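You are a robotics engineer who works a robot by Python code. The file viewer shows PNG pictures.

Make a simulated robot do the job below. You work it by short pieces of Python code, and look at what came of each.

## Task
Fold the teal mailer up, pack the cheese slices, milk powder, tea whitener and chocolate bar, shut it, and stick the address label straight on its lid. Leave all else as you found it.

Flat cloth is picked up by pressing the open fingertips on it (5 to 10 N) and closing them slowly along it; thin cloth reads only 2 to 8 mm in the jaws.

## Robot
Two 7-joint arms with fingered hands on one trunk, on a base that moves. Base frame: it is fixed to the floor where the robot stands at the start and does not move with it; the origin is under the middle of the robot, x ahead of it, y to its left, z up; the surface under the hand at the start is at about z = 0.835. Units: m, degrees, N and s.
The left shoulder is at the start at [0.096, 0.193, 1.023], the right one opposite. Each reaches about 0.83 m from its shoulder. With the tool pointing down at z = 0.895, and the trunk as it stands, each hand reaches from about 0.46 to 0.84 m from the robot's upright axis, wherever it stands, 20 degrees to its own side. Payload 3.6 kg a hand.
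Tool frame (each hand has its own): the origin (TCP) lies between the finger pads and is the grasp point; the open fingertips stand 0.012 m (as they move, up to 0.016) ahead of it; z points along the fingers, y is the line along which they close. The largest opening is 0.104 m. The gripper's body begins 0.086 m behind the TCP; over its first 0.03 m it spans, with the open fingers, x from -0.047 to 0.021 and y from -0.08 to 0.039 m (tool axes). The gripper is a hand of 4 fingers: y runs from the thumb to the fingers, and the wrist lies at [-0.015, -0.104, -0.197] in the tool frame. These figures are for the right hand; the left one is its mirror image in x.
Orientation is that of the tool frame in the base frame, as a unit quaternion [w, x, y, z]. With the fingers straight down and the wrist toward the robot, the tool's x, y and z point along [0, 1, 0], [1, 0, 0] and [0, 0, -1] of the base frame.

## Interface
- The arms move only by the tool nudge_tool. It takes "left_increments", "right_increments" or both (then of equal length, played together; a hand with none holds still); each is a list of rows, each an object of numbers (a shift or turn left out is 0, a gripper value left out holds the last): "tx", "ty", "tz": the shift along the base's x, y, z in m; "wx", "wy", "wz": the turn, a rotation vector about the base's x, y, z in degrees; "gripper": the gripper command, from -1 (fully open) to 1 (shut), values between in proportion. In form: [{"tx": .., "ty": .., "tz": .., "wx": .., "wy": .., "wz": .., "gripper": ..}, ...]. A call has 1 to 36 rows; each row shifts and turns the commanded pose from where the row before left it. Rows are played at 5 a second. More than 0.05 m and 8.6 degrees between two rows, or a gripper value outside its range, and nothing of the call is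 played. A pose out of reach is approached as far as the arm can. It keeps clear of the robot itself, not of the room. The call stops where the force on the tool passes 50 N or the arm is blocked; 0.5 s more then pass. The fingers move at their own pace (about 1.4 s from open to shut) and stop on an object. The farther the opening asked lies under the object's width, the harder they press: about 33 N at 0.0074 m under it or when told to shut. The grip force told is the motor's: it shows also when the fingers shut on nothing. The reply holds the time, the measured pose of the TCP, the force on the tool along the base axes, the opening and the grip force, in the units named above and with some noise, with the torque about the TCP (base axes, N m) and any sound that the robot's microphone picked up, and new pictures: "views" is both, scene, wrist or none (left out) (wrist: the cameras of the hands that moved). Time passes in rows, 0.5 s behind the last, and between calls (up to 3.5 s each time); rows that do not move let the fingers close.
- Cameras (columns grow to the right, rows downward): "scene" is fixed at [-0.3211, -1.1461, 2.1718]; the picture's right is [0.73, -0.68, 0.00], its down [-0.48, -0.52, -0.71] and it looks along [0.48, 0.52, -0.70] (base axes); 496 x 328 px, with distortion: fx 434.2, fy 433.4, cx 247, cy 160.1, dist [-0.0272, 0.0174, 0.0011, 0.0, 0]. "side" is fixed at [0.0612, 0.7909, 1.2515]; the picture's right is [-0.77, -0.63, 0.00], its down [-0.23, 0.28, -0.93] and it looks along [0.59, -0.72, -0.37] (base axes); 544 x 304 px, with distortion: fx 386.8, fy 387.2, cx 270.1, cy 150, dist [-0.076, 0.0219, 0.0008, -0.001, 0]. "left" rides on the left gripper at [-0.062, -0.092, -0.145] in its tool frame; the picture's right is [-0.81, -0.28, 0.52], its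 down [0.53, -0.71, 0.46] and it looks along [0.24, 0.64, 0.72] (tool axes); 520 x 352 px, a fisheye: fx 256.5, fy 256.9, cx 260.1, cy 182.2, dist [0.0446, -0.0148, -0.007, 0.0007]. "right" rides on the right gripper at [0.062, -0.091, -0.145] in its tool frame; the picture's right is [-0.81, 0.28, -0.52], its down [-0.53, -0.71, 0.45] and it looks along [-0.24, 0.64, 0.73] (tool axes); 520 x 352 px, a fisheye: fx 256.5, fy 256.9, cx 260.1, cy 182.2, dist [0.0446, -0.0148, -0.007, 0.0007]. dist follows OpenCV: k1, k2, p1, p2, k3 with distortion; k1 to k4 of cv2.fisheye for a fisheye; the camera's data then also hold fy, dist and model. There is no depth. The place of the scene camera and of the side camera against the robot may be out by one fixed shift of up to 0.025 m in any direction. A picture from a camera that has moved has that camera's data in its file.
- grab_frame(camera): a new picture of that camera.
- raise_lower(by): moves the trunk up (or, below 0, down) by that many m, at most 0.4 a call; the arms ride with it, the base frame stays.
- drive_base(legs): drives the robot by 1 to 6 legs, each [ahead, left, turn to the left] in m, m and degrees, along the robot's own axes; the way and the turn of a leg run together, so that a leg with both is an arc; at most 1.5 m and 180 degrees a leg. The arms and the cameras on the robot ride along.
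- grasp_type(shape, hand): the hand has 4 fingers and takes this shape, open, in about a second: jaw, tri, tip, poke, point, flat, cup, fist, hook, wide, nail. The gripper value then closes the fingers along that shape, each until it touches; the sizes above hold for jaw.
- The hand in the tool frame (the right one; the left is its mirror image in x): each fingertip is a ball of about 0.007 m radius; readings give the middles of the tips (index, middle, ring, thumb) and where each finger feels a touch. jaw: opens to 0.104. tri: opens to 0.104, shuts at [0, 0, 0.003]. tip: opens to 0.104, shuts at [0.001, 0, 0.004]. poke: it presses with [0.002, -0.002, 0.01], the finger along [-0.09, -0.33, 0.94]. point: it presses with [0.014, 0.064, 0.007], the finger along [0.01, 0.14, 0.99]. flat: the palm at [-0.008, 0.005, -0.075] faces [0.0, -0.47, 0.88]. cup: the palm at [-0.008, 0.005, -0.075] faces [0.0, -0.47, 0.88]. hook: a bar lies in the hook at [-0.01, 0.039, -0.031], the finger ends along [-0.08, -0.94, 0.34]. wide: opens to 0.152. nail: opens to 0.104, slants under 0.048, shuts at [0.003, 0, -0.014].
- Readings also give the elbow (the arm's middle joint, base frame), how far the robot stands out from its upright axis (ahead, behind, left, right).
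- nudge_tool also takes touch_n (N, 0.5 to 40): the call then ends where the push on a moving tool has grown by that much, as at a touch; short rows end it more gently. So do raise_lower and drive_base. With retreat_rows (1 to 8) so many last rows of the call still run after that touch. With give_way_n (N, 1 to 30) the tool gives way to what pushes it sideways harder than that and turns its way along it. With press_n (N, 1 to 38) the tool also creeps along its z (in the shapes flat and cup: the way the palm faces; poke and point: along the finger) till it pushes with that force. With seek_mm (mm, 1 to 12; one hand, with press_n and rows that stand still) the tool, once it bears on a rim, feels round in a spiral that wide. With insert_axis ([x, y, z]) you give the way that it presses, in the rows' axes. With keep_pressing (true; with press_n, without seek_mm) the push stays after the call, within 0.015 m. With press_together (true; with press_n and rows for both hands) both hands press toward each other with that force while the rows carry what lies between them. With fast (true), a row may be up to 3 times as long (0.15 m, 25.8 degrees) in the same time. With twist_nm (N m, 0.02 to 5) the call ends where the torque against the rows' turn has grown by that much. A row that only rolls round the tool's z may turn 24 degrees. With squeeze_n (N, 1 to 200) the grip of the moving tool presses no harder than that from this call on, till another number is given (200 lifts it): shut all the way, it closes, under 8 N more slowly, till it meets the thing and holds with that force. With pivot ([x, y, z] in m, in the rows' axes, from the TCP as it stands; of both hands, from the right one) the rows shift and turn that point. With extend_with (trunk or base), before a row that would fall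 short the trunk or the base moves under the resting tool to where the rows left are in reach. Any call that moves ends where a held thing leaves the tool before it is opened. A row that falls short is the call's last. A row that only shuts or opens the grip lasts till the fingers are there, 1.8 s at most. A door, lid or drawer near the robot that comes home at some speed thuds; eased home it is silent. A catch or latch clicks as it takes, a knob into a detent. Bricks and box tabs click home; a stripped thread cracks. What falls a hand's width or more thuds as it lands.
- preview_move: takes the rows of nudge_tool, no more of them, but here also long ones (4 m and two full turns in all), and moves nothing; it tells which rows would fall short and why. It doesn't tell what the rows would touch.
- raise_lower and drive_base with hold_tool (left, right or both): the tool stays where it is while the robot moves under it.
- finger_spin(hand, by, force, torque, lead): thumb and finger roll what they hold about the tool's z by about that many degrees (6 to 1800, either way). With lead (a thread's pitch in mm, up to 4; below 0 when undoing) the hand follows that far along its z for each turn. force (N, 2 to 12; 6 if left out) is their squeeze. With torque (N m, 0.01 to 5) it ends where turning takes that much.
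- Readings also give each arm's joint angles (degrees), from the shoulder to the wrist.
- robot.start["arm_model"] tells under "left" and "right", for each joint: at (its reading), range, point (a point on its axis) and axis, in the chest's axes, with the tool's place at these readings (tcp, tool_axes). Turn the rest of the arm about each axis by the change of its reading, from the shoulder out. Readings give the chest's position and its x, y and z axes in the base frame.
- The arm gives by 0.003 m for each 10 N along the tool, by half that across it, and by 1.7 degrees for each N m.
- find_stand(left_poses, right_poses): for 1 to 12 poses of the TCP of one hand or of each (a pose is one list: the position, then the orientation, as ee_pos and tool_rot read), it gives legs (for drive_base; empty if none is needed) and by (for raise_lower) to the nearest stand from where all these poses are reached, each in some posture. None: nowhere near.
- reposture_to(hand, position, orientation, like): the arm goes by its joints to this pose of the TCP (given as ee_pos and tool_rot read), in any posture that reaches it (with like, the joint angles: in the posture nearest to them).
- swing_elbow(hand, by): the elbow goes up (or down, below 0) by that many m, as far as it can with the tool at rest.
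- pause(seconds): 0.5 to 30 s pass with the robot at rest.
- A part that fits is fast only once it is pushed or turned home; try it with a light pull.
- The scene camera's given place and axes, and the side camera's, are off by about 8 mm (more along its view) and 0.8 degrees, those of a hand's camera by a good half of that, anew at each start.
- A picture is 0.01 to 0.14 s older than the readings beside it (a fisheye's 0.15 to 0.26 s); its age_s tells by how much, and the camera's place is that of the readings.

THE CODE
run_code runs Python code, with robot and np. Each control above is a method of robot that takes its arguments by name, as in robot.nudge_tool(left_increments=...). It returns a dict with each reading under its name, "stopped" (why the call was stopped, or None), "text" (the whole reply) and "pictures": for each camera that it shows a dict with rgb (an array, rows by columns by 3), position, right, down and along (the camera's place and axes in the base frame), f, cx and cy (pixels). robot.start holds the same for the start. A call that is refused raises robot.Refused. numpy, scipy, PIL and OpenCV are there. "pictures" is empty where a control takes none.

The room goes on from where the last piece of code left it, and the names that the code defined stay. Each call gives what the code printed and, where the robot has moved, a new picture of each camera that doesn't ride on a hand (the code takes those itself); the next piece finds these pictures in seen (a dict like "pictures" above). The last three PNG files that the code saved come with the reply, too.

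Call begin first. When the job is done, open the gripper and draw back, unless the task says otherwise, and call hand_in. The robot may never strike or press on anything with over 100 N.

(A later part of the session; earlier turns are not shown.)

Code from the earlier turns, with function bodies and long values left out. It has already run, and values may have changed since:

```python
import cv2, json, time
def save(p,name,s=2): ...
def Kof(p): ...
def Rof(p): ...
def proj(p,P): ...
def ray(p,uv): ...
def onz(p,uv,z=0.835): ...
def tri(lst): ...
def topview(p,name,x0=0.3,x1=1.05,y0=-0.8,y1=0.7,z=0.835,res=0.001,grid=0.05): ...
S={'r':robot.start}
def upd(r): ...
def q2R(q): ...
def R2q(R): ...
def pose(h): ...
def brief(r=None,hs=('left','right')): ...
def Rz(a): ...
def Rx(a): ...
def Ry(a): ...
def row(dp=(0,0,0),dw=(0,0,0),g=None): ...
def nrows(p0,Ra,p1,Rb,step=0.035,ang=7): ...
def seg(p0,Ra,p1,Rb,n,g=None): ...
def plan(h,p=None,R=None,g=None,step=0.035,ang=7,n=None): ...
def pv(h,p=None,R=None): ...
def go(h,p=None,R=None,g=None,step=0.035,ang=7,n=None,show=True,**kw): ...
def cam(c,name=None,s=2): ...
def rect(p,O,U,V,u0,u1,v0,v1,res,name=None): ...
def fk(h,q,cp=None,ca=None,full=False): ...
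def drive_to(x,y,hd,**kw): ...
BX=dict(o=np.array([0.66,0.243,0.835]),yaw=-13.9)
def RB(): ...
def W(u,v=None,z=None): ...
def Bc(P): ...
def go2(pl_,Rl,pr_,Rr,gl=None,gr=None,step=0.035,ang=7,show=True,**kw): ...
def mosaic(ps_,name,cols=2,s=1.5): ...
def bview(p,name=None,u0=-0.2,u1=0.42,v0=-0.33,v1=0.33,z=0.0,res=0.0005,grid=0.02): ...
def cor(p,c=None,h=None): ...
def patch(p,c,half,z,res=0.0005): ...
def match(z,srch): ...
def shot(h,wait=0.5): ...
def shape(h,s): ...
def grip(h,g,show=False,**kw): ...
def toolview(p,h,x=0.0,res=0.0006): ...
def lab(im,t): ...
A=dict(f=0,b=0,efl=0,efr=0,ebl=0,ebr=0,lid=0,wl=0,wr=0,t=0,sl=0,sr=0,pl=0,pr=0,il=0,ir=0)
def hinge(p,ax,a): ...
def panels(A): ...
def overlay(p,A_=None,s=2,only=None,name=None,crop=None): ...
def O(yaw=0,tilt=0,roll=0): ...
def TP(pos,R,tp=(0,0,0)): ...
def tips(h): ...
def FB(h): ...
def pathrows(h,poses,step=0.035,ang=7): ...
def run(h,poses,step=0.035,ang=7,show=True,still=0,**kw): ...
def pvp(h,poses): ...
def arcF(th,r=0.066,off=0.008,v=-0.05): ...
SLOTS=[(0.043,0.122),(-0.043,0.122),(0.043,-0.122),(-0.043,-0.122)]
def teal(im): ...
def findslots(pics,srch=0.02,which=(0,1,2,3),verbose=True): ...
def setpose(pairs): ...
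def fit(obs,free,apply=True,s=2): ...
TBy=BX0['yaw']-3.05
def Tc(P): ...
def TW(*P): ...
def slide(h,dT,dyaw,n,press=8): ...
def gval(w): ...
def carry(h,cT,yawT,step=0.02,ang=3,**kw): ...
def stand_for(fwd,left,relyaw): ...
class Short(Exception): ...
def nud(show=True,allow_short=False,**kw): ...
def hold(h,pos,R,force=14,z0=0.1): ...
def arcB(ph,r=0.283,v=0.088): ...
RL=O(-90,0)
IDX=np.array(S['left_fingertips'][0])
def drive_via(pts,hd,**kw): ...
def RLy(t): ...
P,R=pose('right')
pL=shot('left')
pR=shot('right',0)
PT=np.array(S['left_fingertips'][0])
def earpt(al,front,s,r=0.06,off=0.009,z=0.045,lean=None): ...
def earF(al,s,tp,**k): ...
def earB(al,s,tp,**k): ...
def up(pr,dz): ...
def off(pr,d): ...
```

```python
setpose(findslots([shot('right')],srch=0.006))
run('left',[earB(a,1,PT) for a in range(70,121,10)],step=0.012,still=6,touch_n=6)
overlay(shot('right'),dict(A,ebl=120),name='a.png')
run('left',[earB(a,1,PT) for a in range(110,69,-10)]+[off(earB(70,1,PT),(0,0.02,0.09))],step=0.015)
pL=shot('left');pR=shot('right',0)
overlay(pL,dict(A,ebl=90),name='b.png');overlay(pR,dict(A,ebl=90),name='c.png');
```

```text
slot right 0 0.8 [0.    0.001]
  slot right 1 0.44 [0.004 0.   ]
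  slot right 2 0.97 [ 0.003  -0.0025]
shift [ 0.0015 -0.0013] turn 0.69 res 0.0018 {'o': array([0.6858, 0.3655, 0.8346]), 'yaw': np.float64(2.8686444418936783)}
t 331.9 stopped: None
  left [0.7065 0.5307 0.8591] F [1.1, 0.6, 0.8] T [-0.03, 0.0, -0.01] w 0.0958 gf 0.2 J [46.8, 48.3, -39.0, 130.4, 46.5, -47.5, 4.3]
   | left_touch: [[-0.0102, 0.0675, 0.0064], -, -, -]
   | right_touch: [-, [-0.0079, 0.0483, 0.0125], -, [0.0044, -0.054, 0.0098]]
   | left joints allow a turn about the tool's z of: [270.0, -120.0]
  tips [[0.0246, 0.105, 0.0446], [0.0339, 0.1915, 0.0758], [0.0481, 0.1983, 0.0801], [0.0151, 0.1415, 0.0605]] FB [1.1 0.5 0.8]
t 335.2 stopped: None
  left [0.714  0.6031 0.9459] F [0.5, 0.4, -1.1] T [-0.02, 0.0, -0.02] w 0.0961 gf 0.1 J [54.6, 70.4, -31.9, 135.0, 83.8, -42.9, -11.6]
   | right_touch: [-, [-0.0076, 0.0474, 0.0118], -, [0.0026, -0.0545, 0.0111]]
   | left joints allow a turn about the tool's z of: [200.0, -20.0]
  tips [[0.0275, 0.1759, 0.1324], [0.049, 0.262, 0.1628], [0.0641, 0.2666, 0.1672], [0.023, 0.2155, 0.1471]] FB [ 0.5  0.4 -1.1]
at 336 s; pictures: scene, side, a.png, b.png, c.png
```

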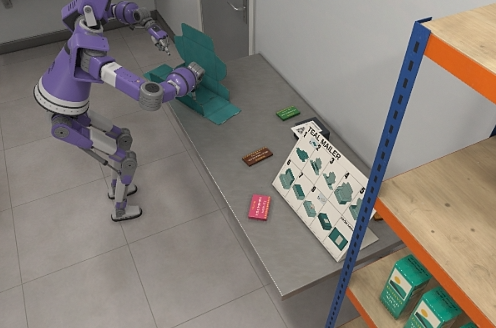

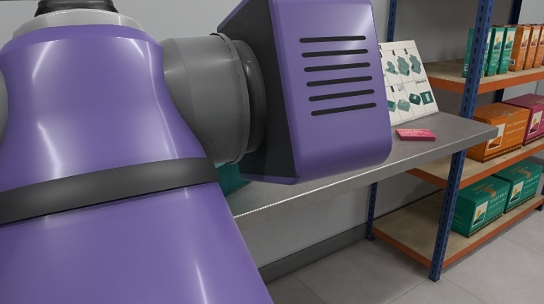

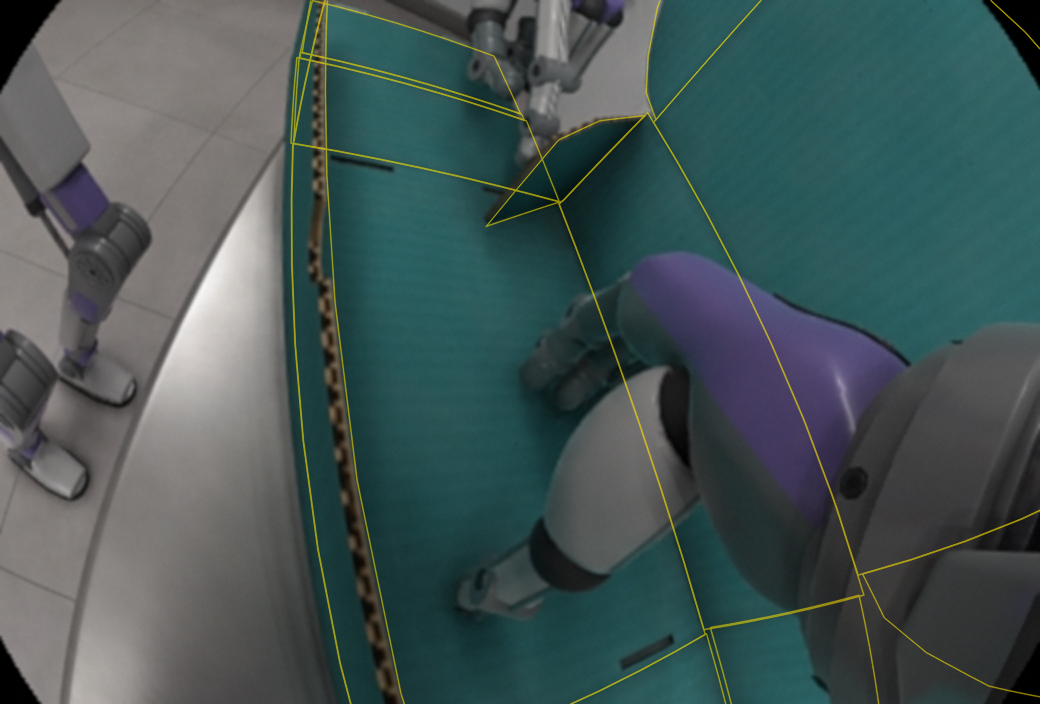

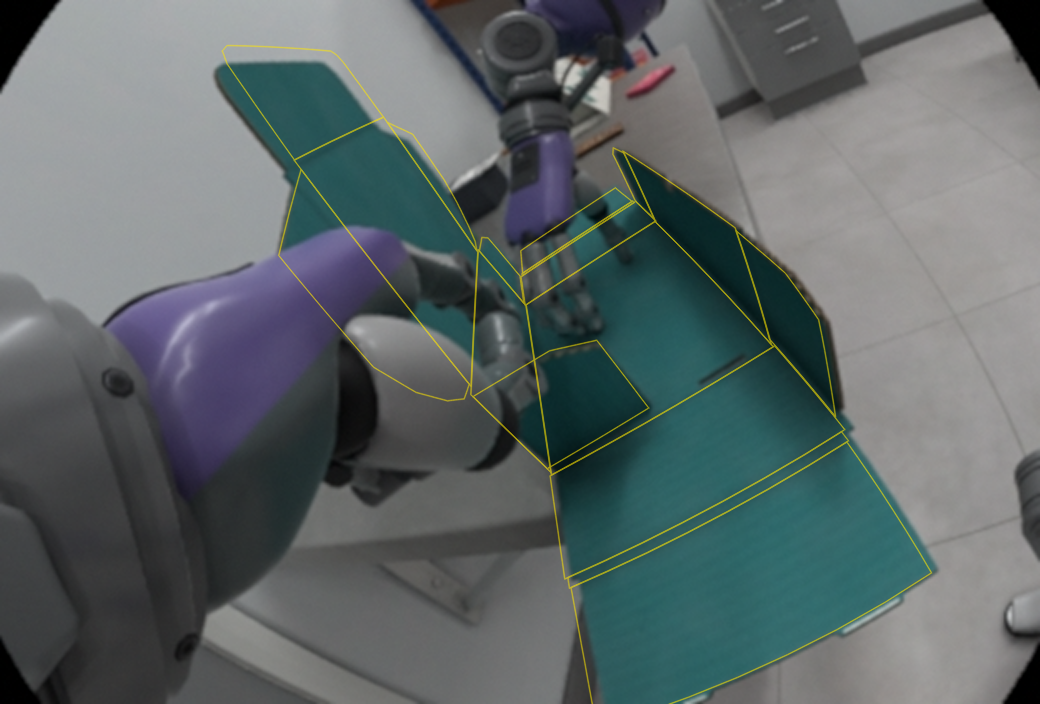

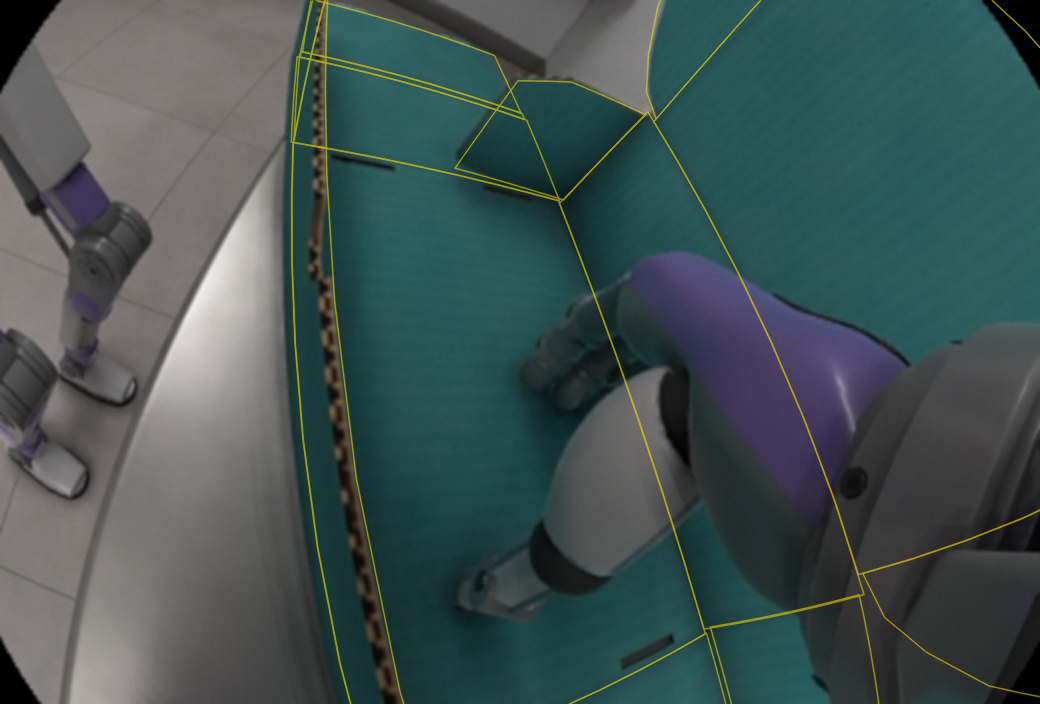

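```python
A['ebl']=88
P,R=pose('right'); run('right',[(P+[0,0,0.125],R),(W(-0.04,-0.16,0.17),O(15,0))],show=False)
r=upd(robot.drive_base(legs=[[-0.17,0,0]])); print(Tc([*r['robot x, y, heading'][:2],0.835]))
q=TW(-0.53,-0.22,0); drive_to(q[0],q[1],TBy); print(Tc([*S['robot x, y, heading'][:2],0.835]))
print(tips('left'),tips('right'))
shape('left','jaw')
go2(W(-0.07,0.22,0.2),O(-15,0),W(-0.085,-0.03,0.16),O(0,0),gl=-1,gr=gval(0.04))
pL=shot('left');pR=shot('right',0); setpose(findslots([pR,pL],srch=0.008))
overlay(pL,name='a.png');overlay(pR,name='b.png');
```

```text
[-0.5006  0.0219  0.0004]
[0.0444, 0.5027, -16.9] None [0.587, 0.262, 0.556, 0.549]
[-0.5275 -0.2287  0.0004]
[[-0.2179  0.0849  0.132 ]
 [-0.2067  0.173   0.1621]
 [-0.1923  0.1793  0.1665]
 [-0.2271  0.1237  0.1466]] [[-0.2034 -0.2351  0.1589]
 [-0.1965 -0.2506  0.1578]
 [-0.1894 -0.2646  0.1614]
 [-0.289  -0.2761  0.1603]]
t 347.5 stopped: None
  left [0.606  0.5846 1.0345] F [0.2, -0.1, -0.1] T [0.02, -0.02, -0.02] w 0.0981 gf 0.0 J [89.2, 54.0, -36.5, 120.4, 55.4, -101.3, 49.7]
  right [0.6041 0.332  0.9936] F [-0.6, 0.1, 0.5] T [0.01, 0.0, -0.02] w 0.0385 gf 0.0 J [118.7, 27.4, -82.7, 96.3, 62.1, -72.6, 51.5]
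   | left joints allow a turn about the tool's z of: [200.0, -140.0]
   | right joints allow a turn about the tool's z of: [120.0, -100.0]
  slot right 0 0.92 [-0.0015  0.0005]
  slot right 1 0.72 [-0.005  -0.0005]
  slot right 2 0.17 [-0.008 -0.008]
  slot right 3 0.3 [-0.0075  0.008 ]
  slot left 0 0.52 [ 0.008  -0.0065]
  slot left 1 0.72 [ 0.002  -0.0005]
  slot left 2 0.56 [-0.003   0.0015]
  slot left 3 0.4 [0.0065 0.0005]
shift [-0.0001  0.    ] turn 0.67 res 0.0035 {'o': array([0.6857, 0.3655, 0.8346]), 'yaw': np.float64(3.5348444120768203)}
at 349 s; pictures: scene, side, a.png, b.png
```

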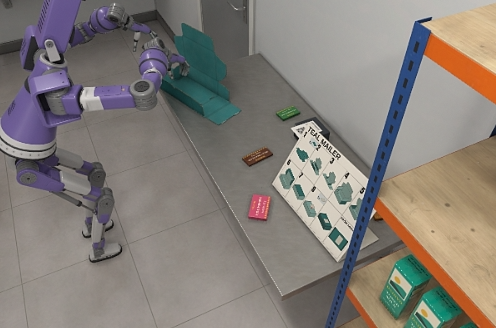

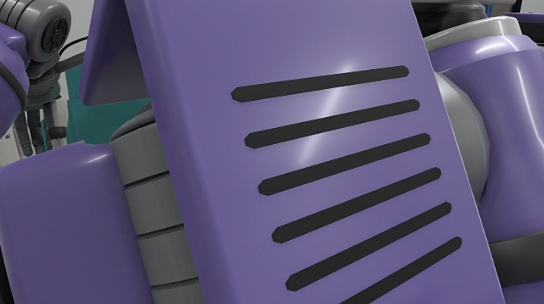

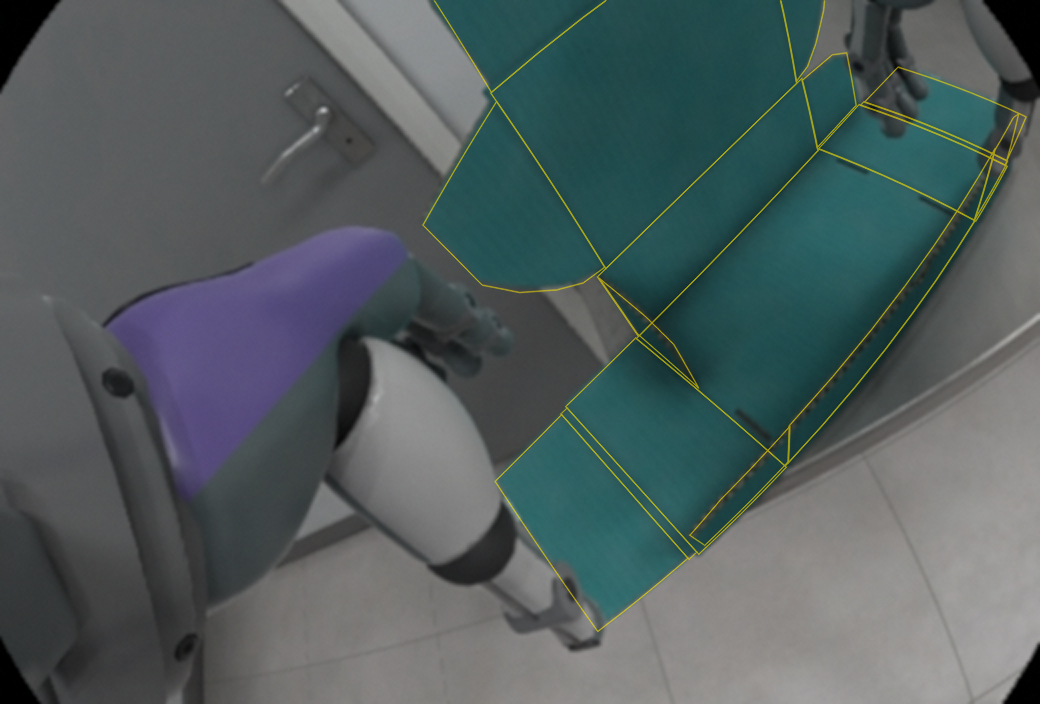

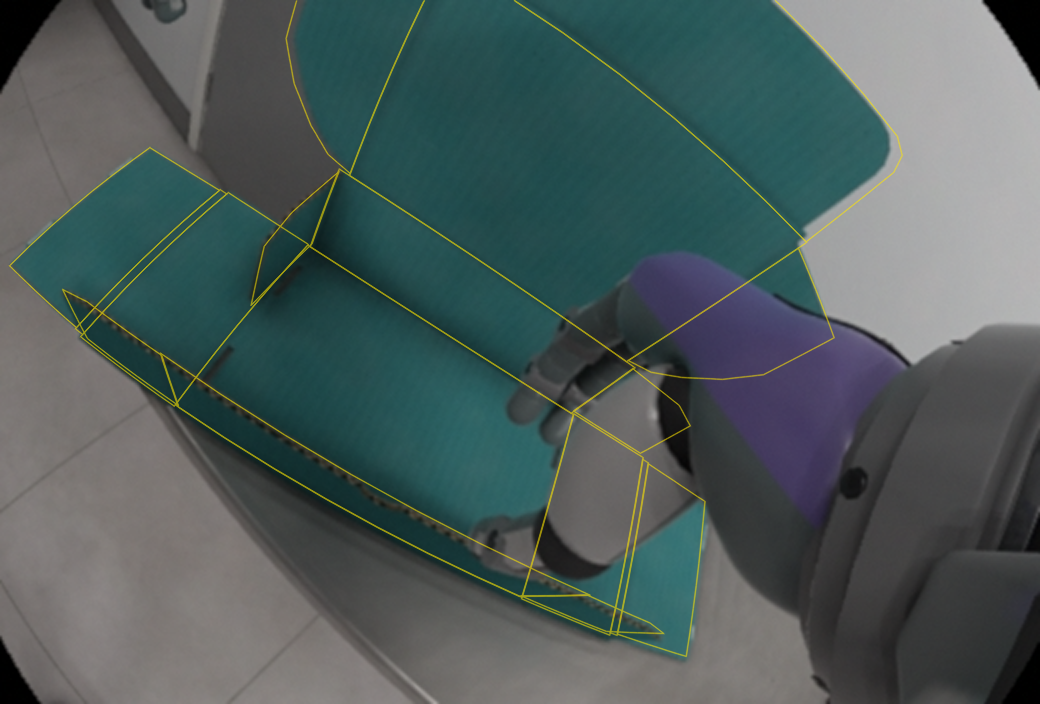

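```python
BX['yaw']-=0.67
run('right',[(W(-0.082,-0.035,0.095),O(0,0))],show=False)
run('right',[(W(-0.082,-0.035,0.058),O(0,0))],step=0.01,touch_n=3)
grip('right',1,show=True,squeeze_n=14)
carry('right',(0.056,-0.23),0,step=0.008,ang=1.5)
grip('right',gval(0.04)); P,R=pose('right'); run('right',[(P+[0,0,0.10],R)],show=False)
go2(W(-0.06,0.22,0.17),O(-10,0),W(-0.06,-0.22,0.17),O(10,0),gr=-1)
pL=shot('left');pR=shot('right',0)
def findslots2(pics,srch=0.008,thr=0.8):
    out=[]
    T=np.ones((97,33),np.float32); T[16:81,12:21]=0; T=cv2.GaussianBlur(T,(0,0),2)
    for p in pics:
        for j,f in enumerate(SLOTS):
            I,ok=patch(p,f,0.025+srch,0.0); c=proj(p,W(f[0],f[1],0))[0]
            if not(8<c[0]<p['rgb'].shape[1]-8 and 8<c[1]<p['rgb'].shape[0]-8): continue
            m=cv2.matchTemplate(teal(I),T,cv2.TM_CCOEFF_NORMED); n0,n1=m.shape[0]//2,m.shape[1]//2; k=int(srch/0.0005)
            m=m[n0-k:n0+k+1,n1-k:n1+k+1]; _,mx,_,(cx,cy)=cv2.minMaxLoc(m)
            q=(f[0]-(cy-k)*0.0005,f[1]-(cx-k)*0.0005)
            if mx>thr: out.append((f,q)); print('  slot',p['hand'],j,round(mx,2),np.round(np.array(q)-f,4))
    return out
pr_=findslots2([pR,pL],srch=0.014,thr=0.7)
if len(pr_)>1: setpose(pr_)
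overlay(pL,name='a.png');overlay(pR,name='b.png'); print(Tc(BX['o']),BX['yaw']-TBy)
```

```text
t 353.7 stopped: None
  right [0.6051 0.3268 0.8908] F [0.4, 0.0, -0.1] T [0.01, 0.02, -0.05] w 0.0385 gf 0.0 J [109.6, 27.5, -89.3, 94.9, 51.0, -63.9, 55.8]
   | right joints allow a turn about the tool's z of: [120.0, -100.0]
  tips [[-0.0556, -0.0287, 0.0529], [-0.0553, -0.0462, 0.0514], [-0.0541, -0.063, 0.0558], [-0.1101, -0.0346, 0.0534]] FB [ 0.4 -0.  -0.1]
t 355.5 stopped: None
  right [0.6051 0.3269 0.8909] F [-0.3, 0.4, -0.5] T [-0.07, 0.0, 0.07] w 0.0009 gf 13.6 J [109.6, 27.5, -89.3, 95.0, 51.0, -63.9, 55.7]
   | right_touch: [[0.0062, 0.0004, 0.003], [-0.0111, 0.0002, 0.0046], [-0.0276, -0.0014, 0.001], [0.0001, -0.0031, 0.0025]]
   | right joints allow a turn about the tool's z of: [120.0, -100.0]
t 359.1 stopped: None
  right [0.5132 0.3225 0.8907] F [0.0, 0.5, -0.8] T [-0.03, 0.0, 0.04] w 0.0 gf 14.2 J [107.3, 32.9, -89.4, 118.2, 41.3, -87.1, 86.7]
   | right_touch: [[0.0053, 0.0018, 0.0043], [-0.0112, -0.0004, 0.0042], [-0.0271, -0.0022, -0.0001], [-0.0002, -0.0022, 0.0026]]
   | right joints allow a turn about the tool's z of: [100.0, -230.0]
t 364.6 stopped: None
  left [0.6098 0.5589 1.004 ] F [0.1, 0.4, 0.0] T [0.02, 0.0, -0.04] w 0.0981 gf 0.0 J [84.6, 53.2, -37.5, 117.7, 57.8, -90.7, 36.2]
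  right [0.481  0.1376 1.0052] F [0.3, -0.6, 0.0] T [0.02, 0.01, -0.01] w 0.0972 gf 0.1 J [113.6, 65.3, -74.8, 117.8, 67.6, -72.7, 43.9]
   | left joints allow a turn about the tool's z of: [190.0, -150.0]
   | right joints allow a turn about the tool's z of: [150.0, -190.0]
  slot right 2 0.86 [-0.0115 -0.014 ]
  slot right 3 0.77 [-0.0095 -0.0045]
shift [ 0.0032 -0.01  ] turn -6.45 res 0.0007 {'o': array([0.6024, 0.3208, 0.8346]), 'yaw': np.float64(-23.40246288800251)}
[ 0.0592 -0.24    0.    ] -6.452462888002511
at 366 s; pictures: scene, side, a.png, b.png
```

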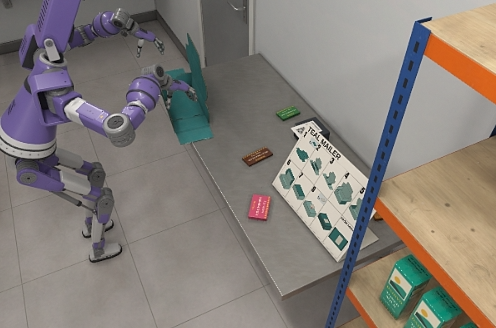

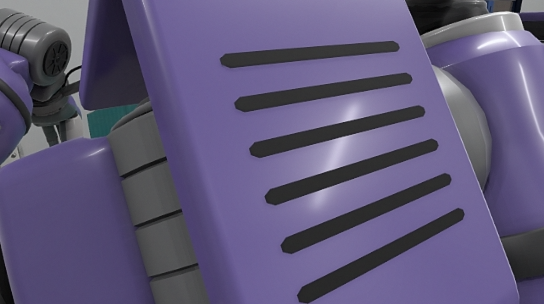

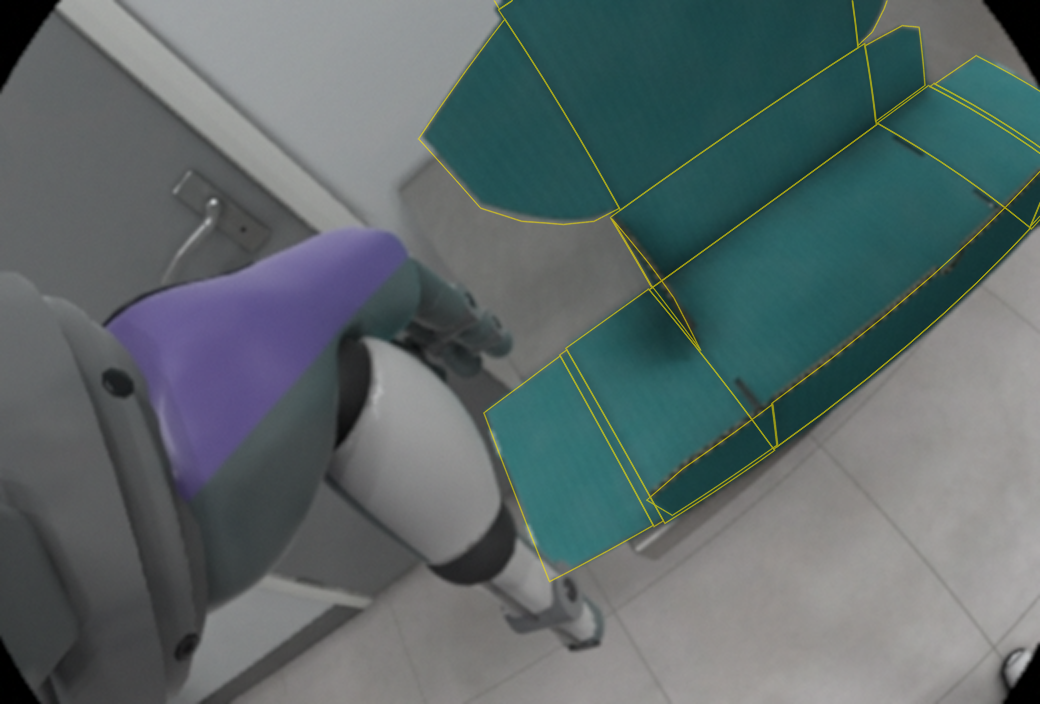

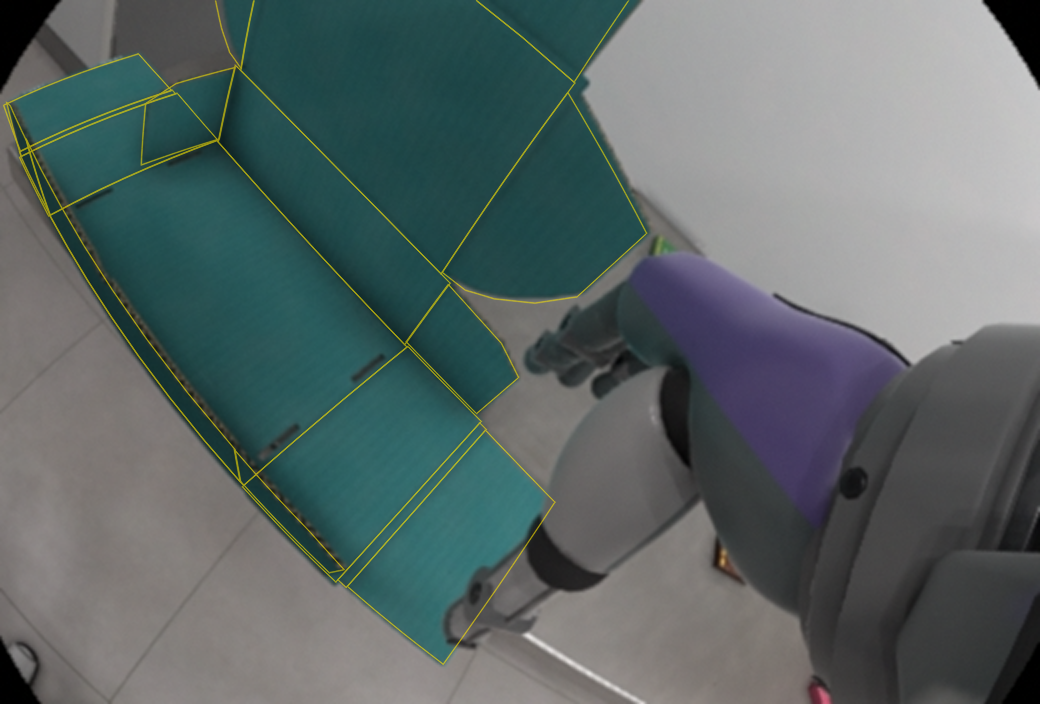

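```python
A.update(f=85,lid=4)
grip('right',gval(0.08)); shape('left','point')
run('right',[(W(0.0,-0.04,0.16),O(55,0))],show=False)
hold('right',(0.0,-0.04),O(55,0),force=18)
P=[up(earF(-20,1,PT),0.08)]+[earF(a,1,PT) for a in range(-20,125,10)]
if pvp('left',P):
    run('left',[up(earF(-18,1,PT),0.08)],show=False)
    run('left',[earF(-18,1,PT)],step=0.015,touch_n=3)
    run('left',[earF(a,1,PT,lean=87) for a in range(-10,61,10)],step=0.012,still=2)
    overlay(shot('left'),dict(A,efl=60),name='a.png');overlay(shot('right',0),dict(A,efl=60),name='b.png');
```

```text
STOP stopped in row 6 (right hand): the force on the tool changed by as much as was asked; the commanded pose now lies on the row's line, as far along as the tool got
t 377.9 stopped: None
  right [0.5877 0.2847 0.8486] F [-3.9, -1.4, 20.1] T [0.06, -0.25, -0.02] w 0.0771 gf 0.0 J [100.2, 36.1, -82.0, 89.2, 70.9, -48.7, 5.9]
   | right_touch: [-, [-0.0076, 0.0457, 0.012], -, [0.0034, -0.0539, 0.0102]]
   | right joints allow a turn about the tool's z of: [160.0, -80.0]
[[ 0.0237  0.0029  0.0108]
 [ 0.037  -0.0076  0.0107]
 [ 0.0508 -0.0153  0.0155]
 [-0.0271 -0.0788  0.0119]]
left every row is in reach
t 384.1 stopped: None
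  left [0.5572 0.5895 0.8572] F [-0.5, 0.2, -0.4] T [0.02, 0.02, -0.02] w 0.0 gf 0.1 J [39.8, 76.0, -30.0, 116.4, 95.1, -25.9, -31.6]
   | right_touch: [-, [-0.0074, 0.0461, 0.0113], -, [0.003, -0.0507, 0.0111]]
   | left joints allow a turn about the tool's z of: [180.0, 0.0]
  tips [[-0.1132, 0.1829, 0.04], [-0.1617, 0.253, 0.0741], [-0.1564, 0.2673, 0.0787], [-0.1446, 0.2028, 0.0586]] FB [-0.5 -0.  -0.4]
t 387.4 stopped: None
  left [0.6419 0.546  0.8588] F [-0.7, 1.7, 1.1] T [-0.08, 0.01, -0.03] w 0.0 gf 0.0 J [68.0, 48.0, -33.6, 79.1, 106.6, -65.7, -65.2]
   | left_touch: [[-0.0097, 0.0677, 0.0059], -, -, -]
   | right_touch: [-, [-0.0079, 0.046, 0.0112], -, [0.0029, -0.0502, 0.011]]
   | left joints allow a turn about the tool's z of: [120.0, -210.0]
  tips [[-0.0392, 0.1634, 0.0451], [-0.0563, 0.2504, 0.0755], [-0.0459, 0.2616, 0.08], [-0.0597, 0.1974, 0.0604]] FB [-1.3  1.3  1.1]
at 388 s; pictures: scene, side, a.png, b.png
```

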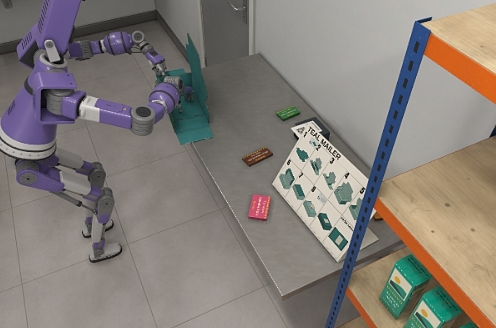

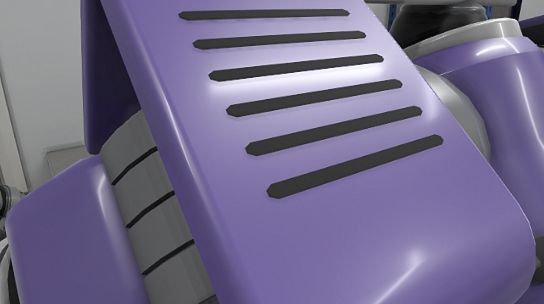

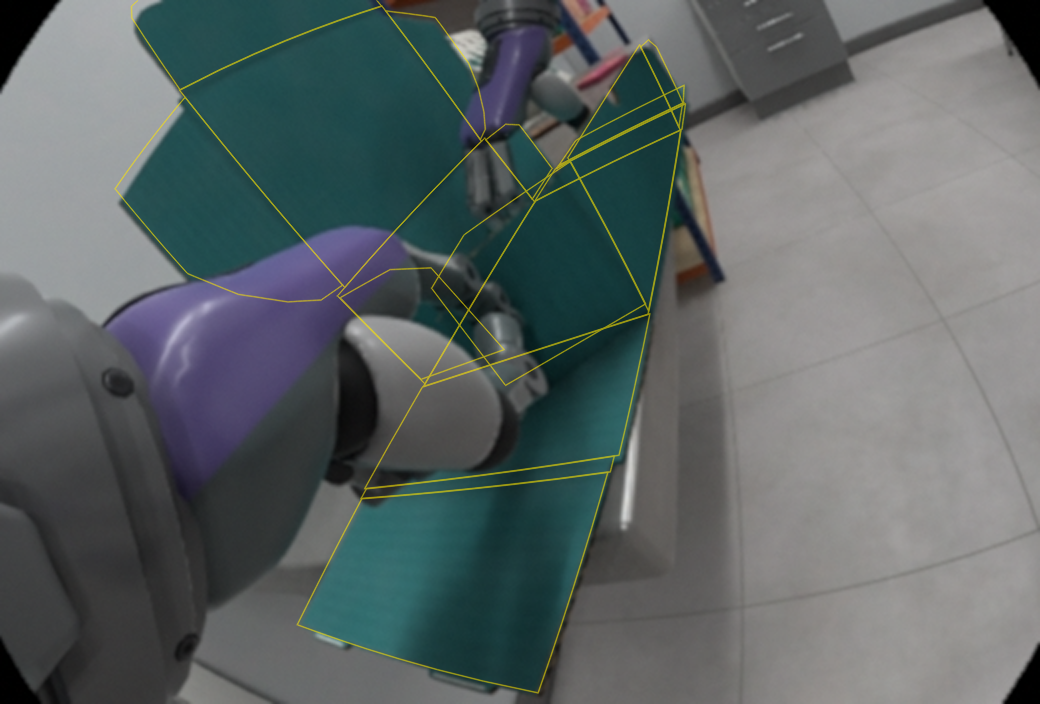

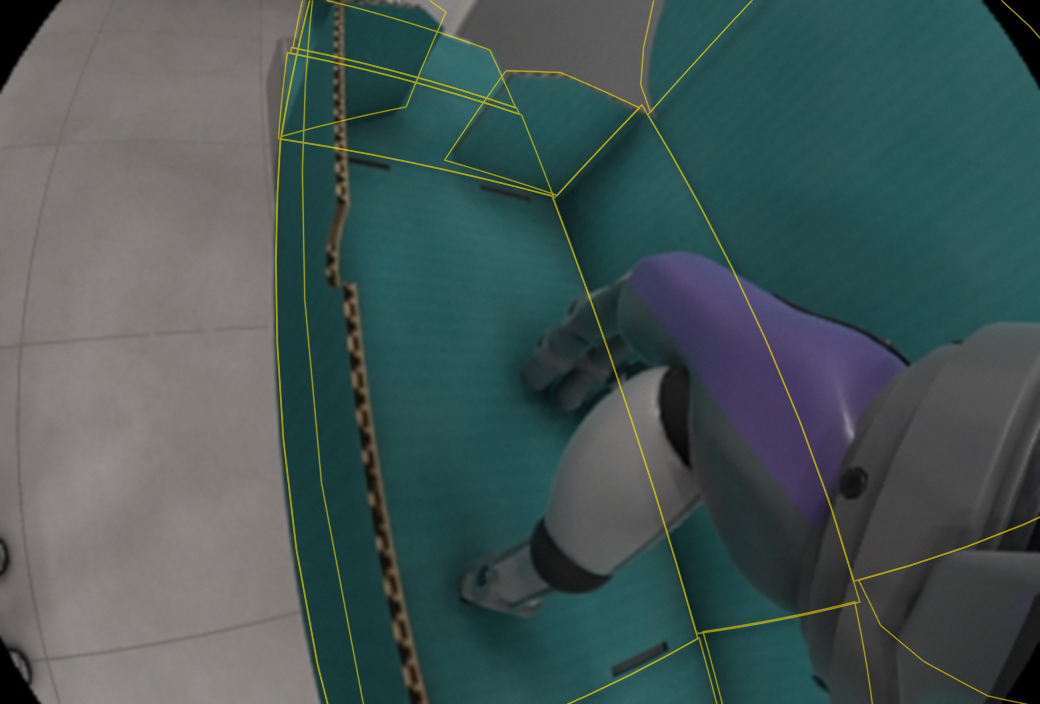

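```python
run('left',[earF(a,1,PT,lean=89) for a in (70,80,90,100,110,121)],step=0.012,still=6,touch_n=6)
overlay(shot('right'),dict(A,efl=121,f=89),name='a.png')
run('left',[earF(a,1,PT,lean=89) for a in range(110,69,-10)]+[off(earF(70,1,PT),(0,0.02,0.09))],step=0.015)
pL=shot('left');pR=shot('right',0)
overlay(pL,dict(A,efl=90,f=88),name='b.png');overlay(pR,dict(A,efl=90,f=88),name='c.png');
```

```text
t 392.2 stopped: None
  left [0.6515 0.4774 0.8608] F [0.3, 1.0, -0.9] T [-0.02, 0.01, 0.0] w 0.0961 gf 0.1 J [86.1, 28.9, -40.8, 49.7, 104.7, -87.1, -85.0]
   | left_touch: [[-0.0183, 0.0677, 0.0049], -, -, -]
   | right_touch: [-, [-0.0081, 0.0462, 0.011], -, [0.0028, -0.0499, 0.0115]]
   | left joints allow a turn about the tool's z of: [20.0, -230.0]
  tips [[-0.0258, 0.1033, 0.0478], [-0.009, 0.1897, 0.0777], [0.0049, 0.196, 0.0823], [-0.0326, 0.1423, 0.0622]] FB [-0.1  1.  -0.9]
t 395.6 stopped: None
  left [0.6537 0.554  0.9468] F [0.2, 0.0, 0.4] T [0.01, -0.01, 0.0] w 0.096 gf 0.0 J [80.2, 49.2, -35.1, 77.4, 109.0, -75.4, -60.5]
   | right_touch: [-, [-0.0078, 0.0463, 0.0112], -, [0.0025, -0.05, 0.0106]]
   | left joints allow a turn about the tool's z of: [110.0, -220.0]
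  tips [[-0.0343, 0.1749, 0.133], [-0.0467, 0.2621, 0.1637], [-0.0356, 0.2726, 0.1684], [-0.0535, 0.2095, 0.1482]] FB [0.2 0.1 0.4]
at 396 s; pictures: scene, side, a.png, b.png, c.png
```

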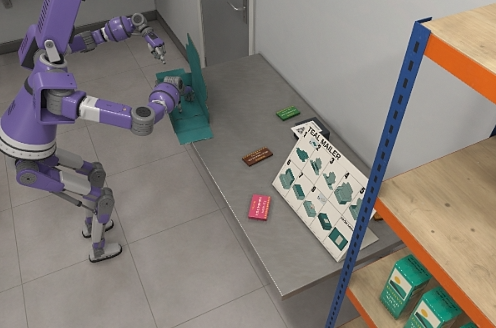

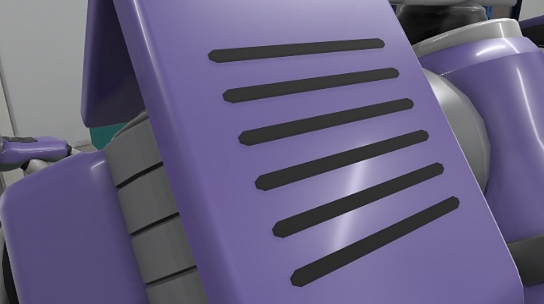

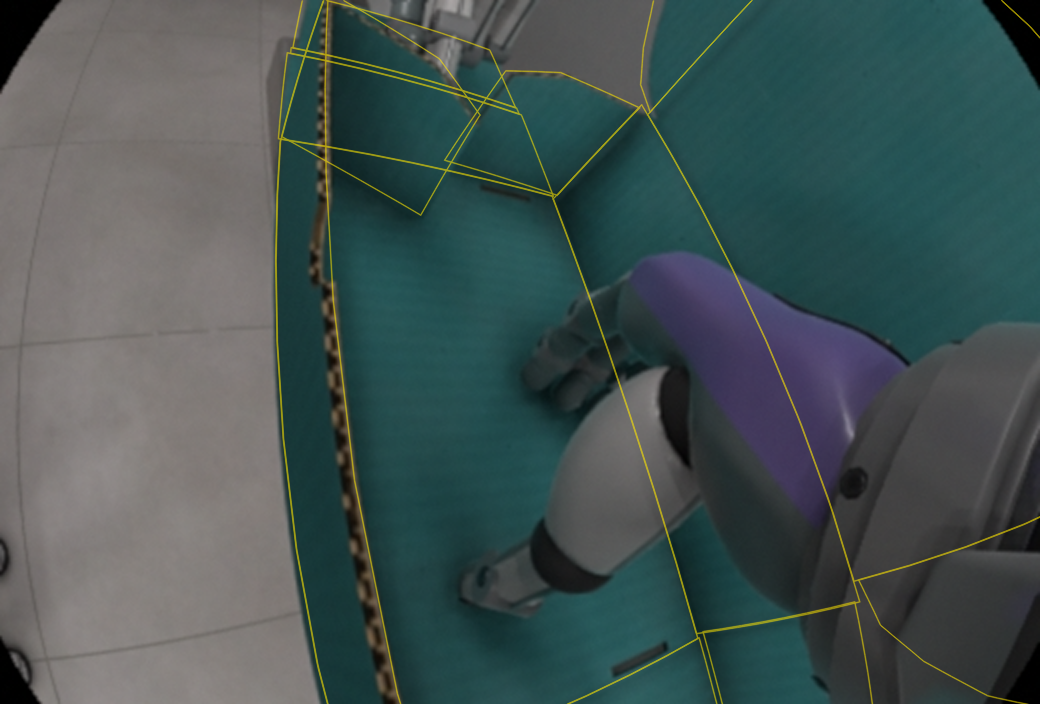

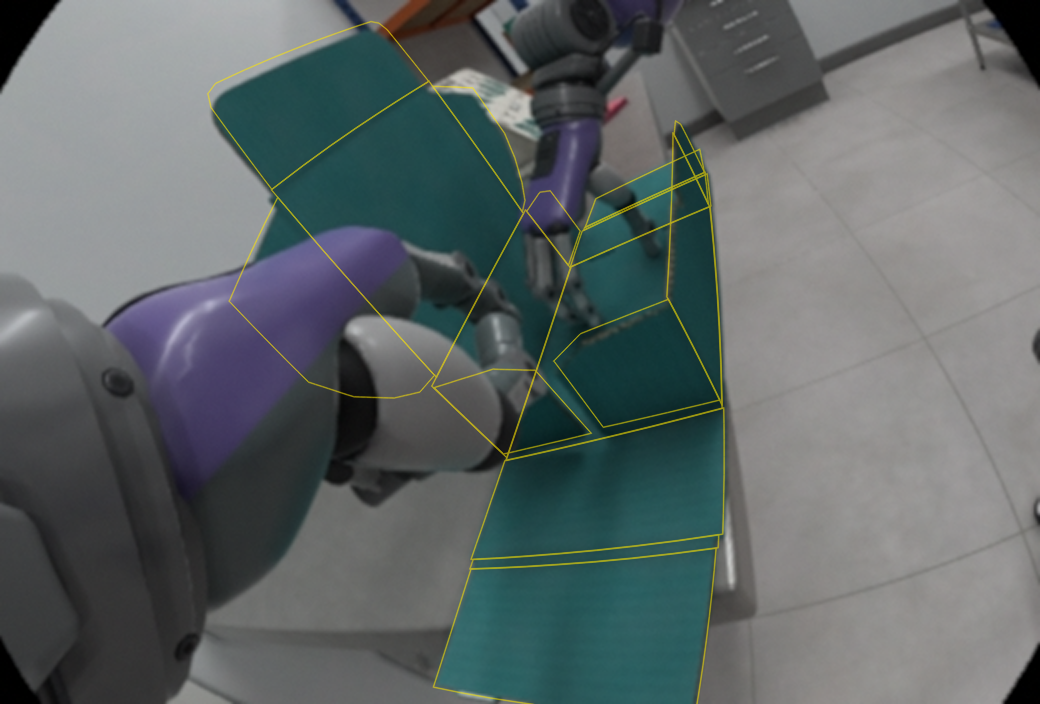

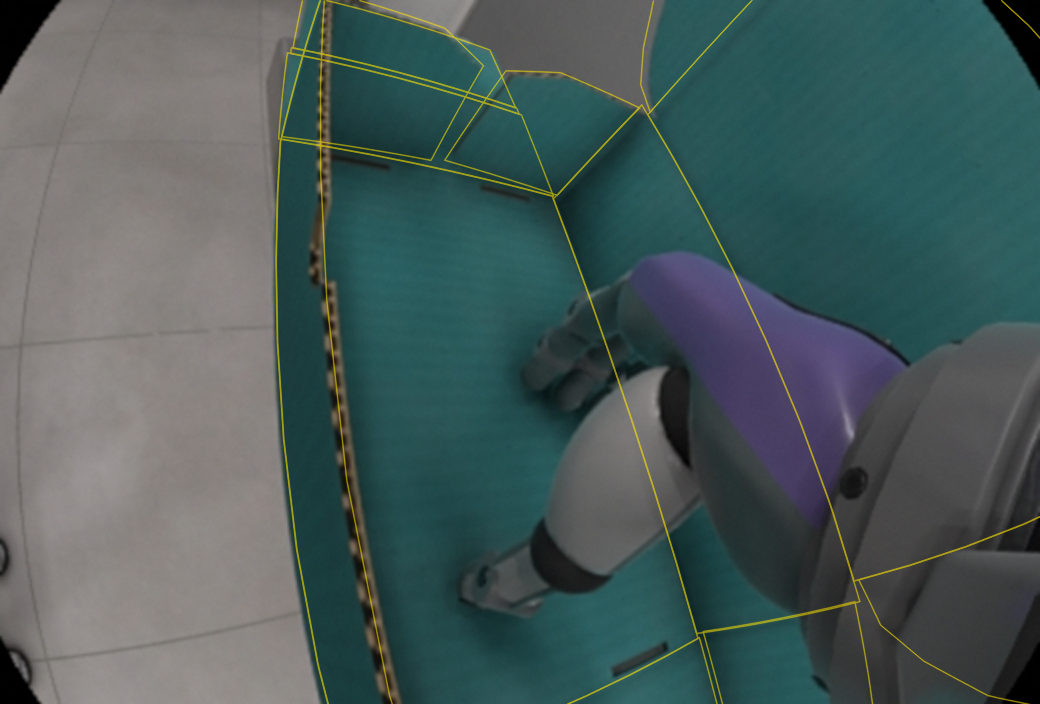

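```python
A.update(f=88,efl=90)
def unhold(h,dz=0.125):
    P,R=pose(h); run(h,[(P+[0,0,0.02],R)],step=0.01,show=False); run(h,[(P+[0,0,dz],R)],show=False)
unhold('right'); run('right',[(W(-0.10,-0.24,0.14),O(30,15))],show=False); shape('right','point')
run('left',[(W(-0.02,0.2,0.17),O(-55,0))],show=False); shape('left','jaw'); grip('left',gval(0.08))
run('left',[(W(0.0,0.04,0.14),O(-55,0))],show=False)
pL=shot('left'); pr_=findslots2([pL]); 
if len(pr_)>1: setpose(pr_)
hold('left',(0.0,0.04),O(-55,0),force=18)
PTR=np.array(S['right_fingertips'][0]); print(PTR)
P=[up(earF(-20,-1,PTR),0.08)]+[earF(a,-1,PTR) for a in range(-20,125,10)]
if pvp('right',P):
    run('right',[up(earF(-18,-1,PTR),0.08)],show=False)
    run('right',[earF(-18,-1,PTR)],step=0.015,touch_n=3)
    run('right',[earF(a,-1,PTR,lean=89) for a in range(-10,61,10)],step=0.012,still=2)
    overlay(shot('left'),dict(A,efr=60),name='a.png');overlay(shot('right',0),dict(A,efr=60),name='b.png');
```

```text
slot left 0 0.96 [0. 0.]
  slot left 2 0.91 [-0.0015 -0.0005]
  slot left 3 0.91 [-0.003   0.0005]
shift [-0.0011  0.0001] turn -0.52 res 0.0008 {'o': array([0.6014, 0.3214, 0.8346]), 'yaw': np.float64(-23.92610862672031)}
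STOP stopped in row 6 (left hand): the force on the tool changed by as much as was asked; the commanded pose now lies on the row's line, as far along as the tool got
t 413.7 stopped: None
  left [0.619  0.3556 0.8488] F [-1.1, 1.6, 19.0] T [-0.3, -0.17, -0.01] w 0.0795 gf 0.0 J [88.3, 25.3, -59.2, 78.7, 71.5, -63.4, -21.1]
   | left_touch: [-, [0.008, 0.0462, 0.0115], -, [-0.004, -0.0535, 0.0108]]
   | left joints allow a turn about the tool's z of: [50.0, -160.0]
[[ 0.0244 -0.0044  0.0108]
 [ 0.0377  0.0068  0.0114]
 [ 0.0516  0.0142  0.0148]
 [-0.0254  0.0782  0.0108]]
[0.0143 0.062  0.    ]
right every row is in reach
t 419.2 stopped: None
  right [0.378  0.1708 0.8598] F [0.9, -0.6, 0.2] T [0.05, -0.02, 0.01] w 0.0961 gf 0.0 J [84.3, 89.9, -89.3, 133.4, 11.3, -16.2, 61.2]
   | left_touch: [[-0.0098, 0.0489, 0.0112], [0.0087, 0.047, 0.0114], -, [-0.0032, -0.0536, 0.0094]]
   | right joints allow a turn about the tool's z of: [40.0, 0.0]
  tips [[-0.1081, -0.1796, 0.0466], [-0.1566, -0.2535, 0.0764], [-0.1496, -0.2665, 0.0815], [-0.1392, -0.2016, 0.0617]] FB [ 1.1 -0.2  0.2]
t 423.5 stopped: None
  right [0.4653 0.1402 0.8556] F [-1.0, -0.9, 0.8] T [0.05, -0.06, -0.02] w 0.0 gf 0.0 J [95.0, 73.3, -88.0, 101.7, 131.8, -26.1, -64.8]
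   | left_touch: [[-0.0106, 0.0494, 0.0113], [0.0085, 0.047, 0.0109], -, [-0.0032, -0.0532, 0.0104]]
   | right_touch: [[0.0096, 0.0702, 0.0052], -, -, -]
   | right joints allow a turn about the tool's z of: [10.0, -150.0]
  tips [[-0.0366, -0.1613, 0.043], [-0.0541, -0.249, 0.0724], [-0.0428, -0.2585, 0.0775], [-0.0573, -0.1944, 0.0573]] FB [-0.5 -1.2  0.8]
at 424 s; pictures: scene, side, a.png, b.png
```

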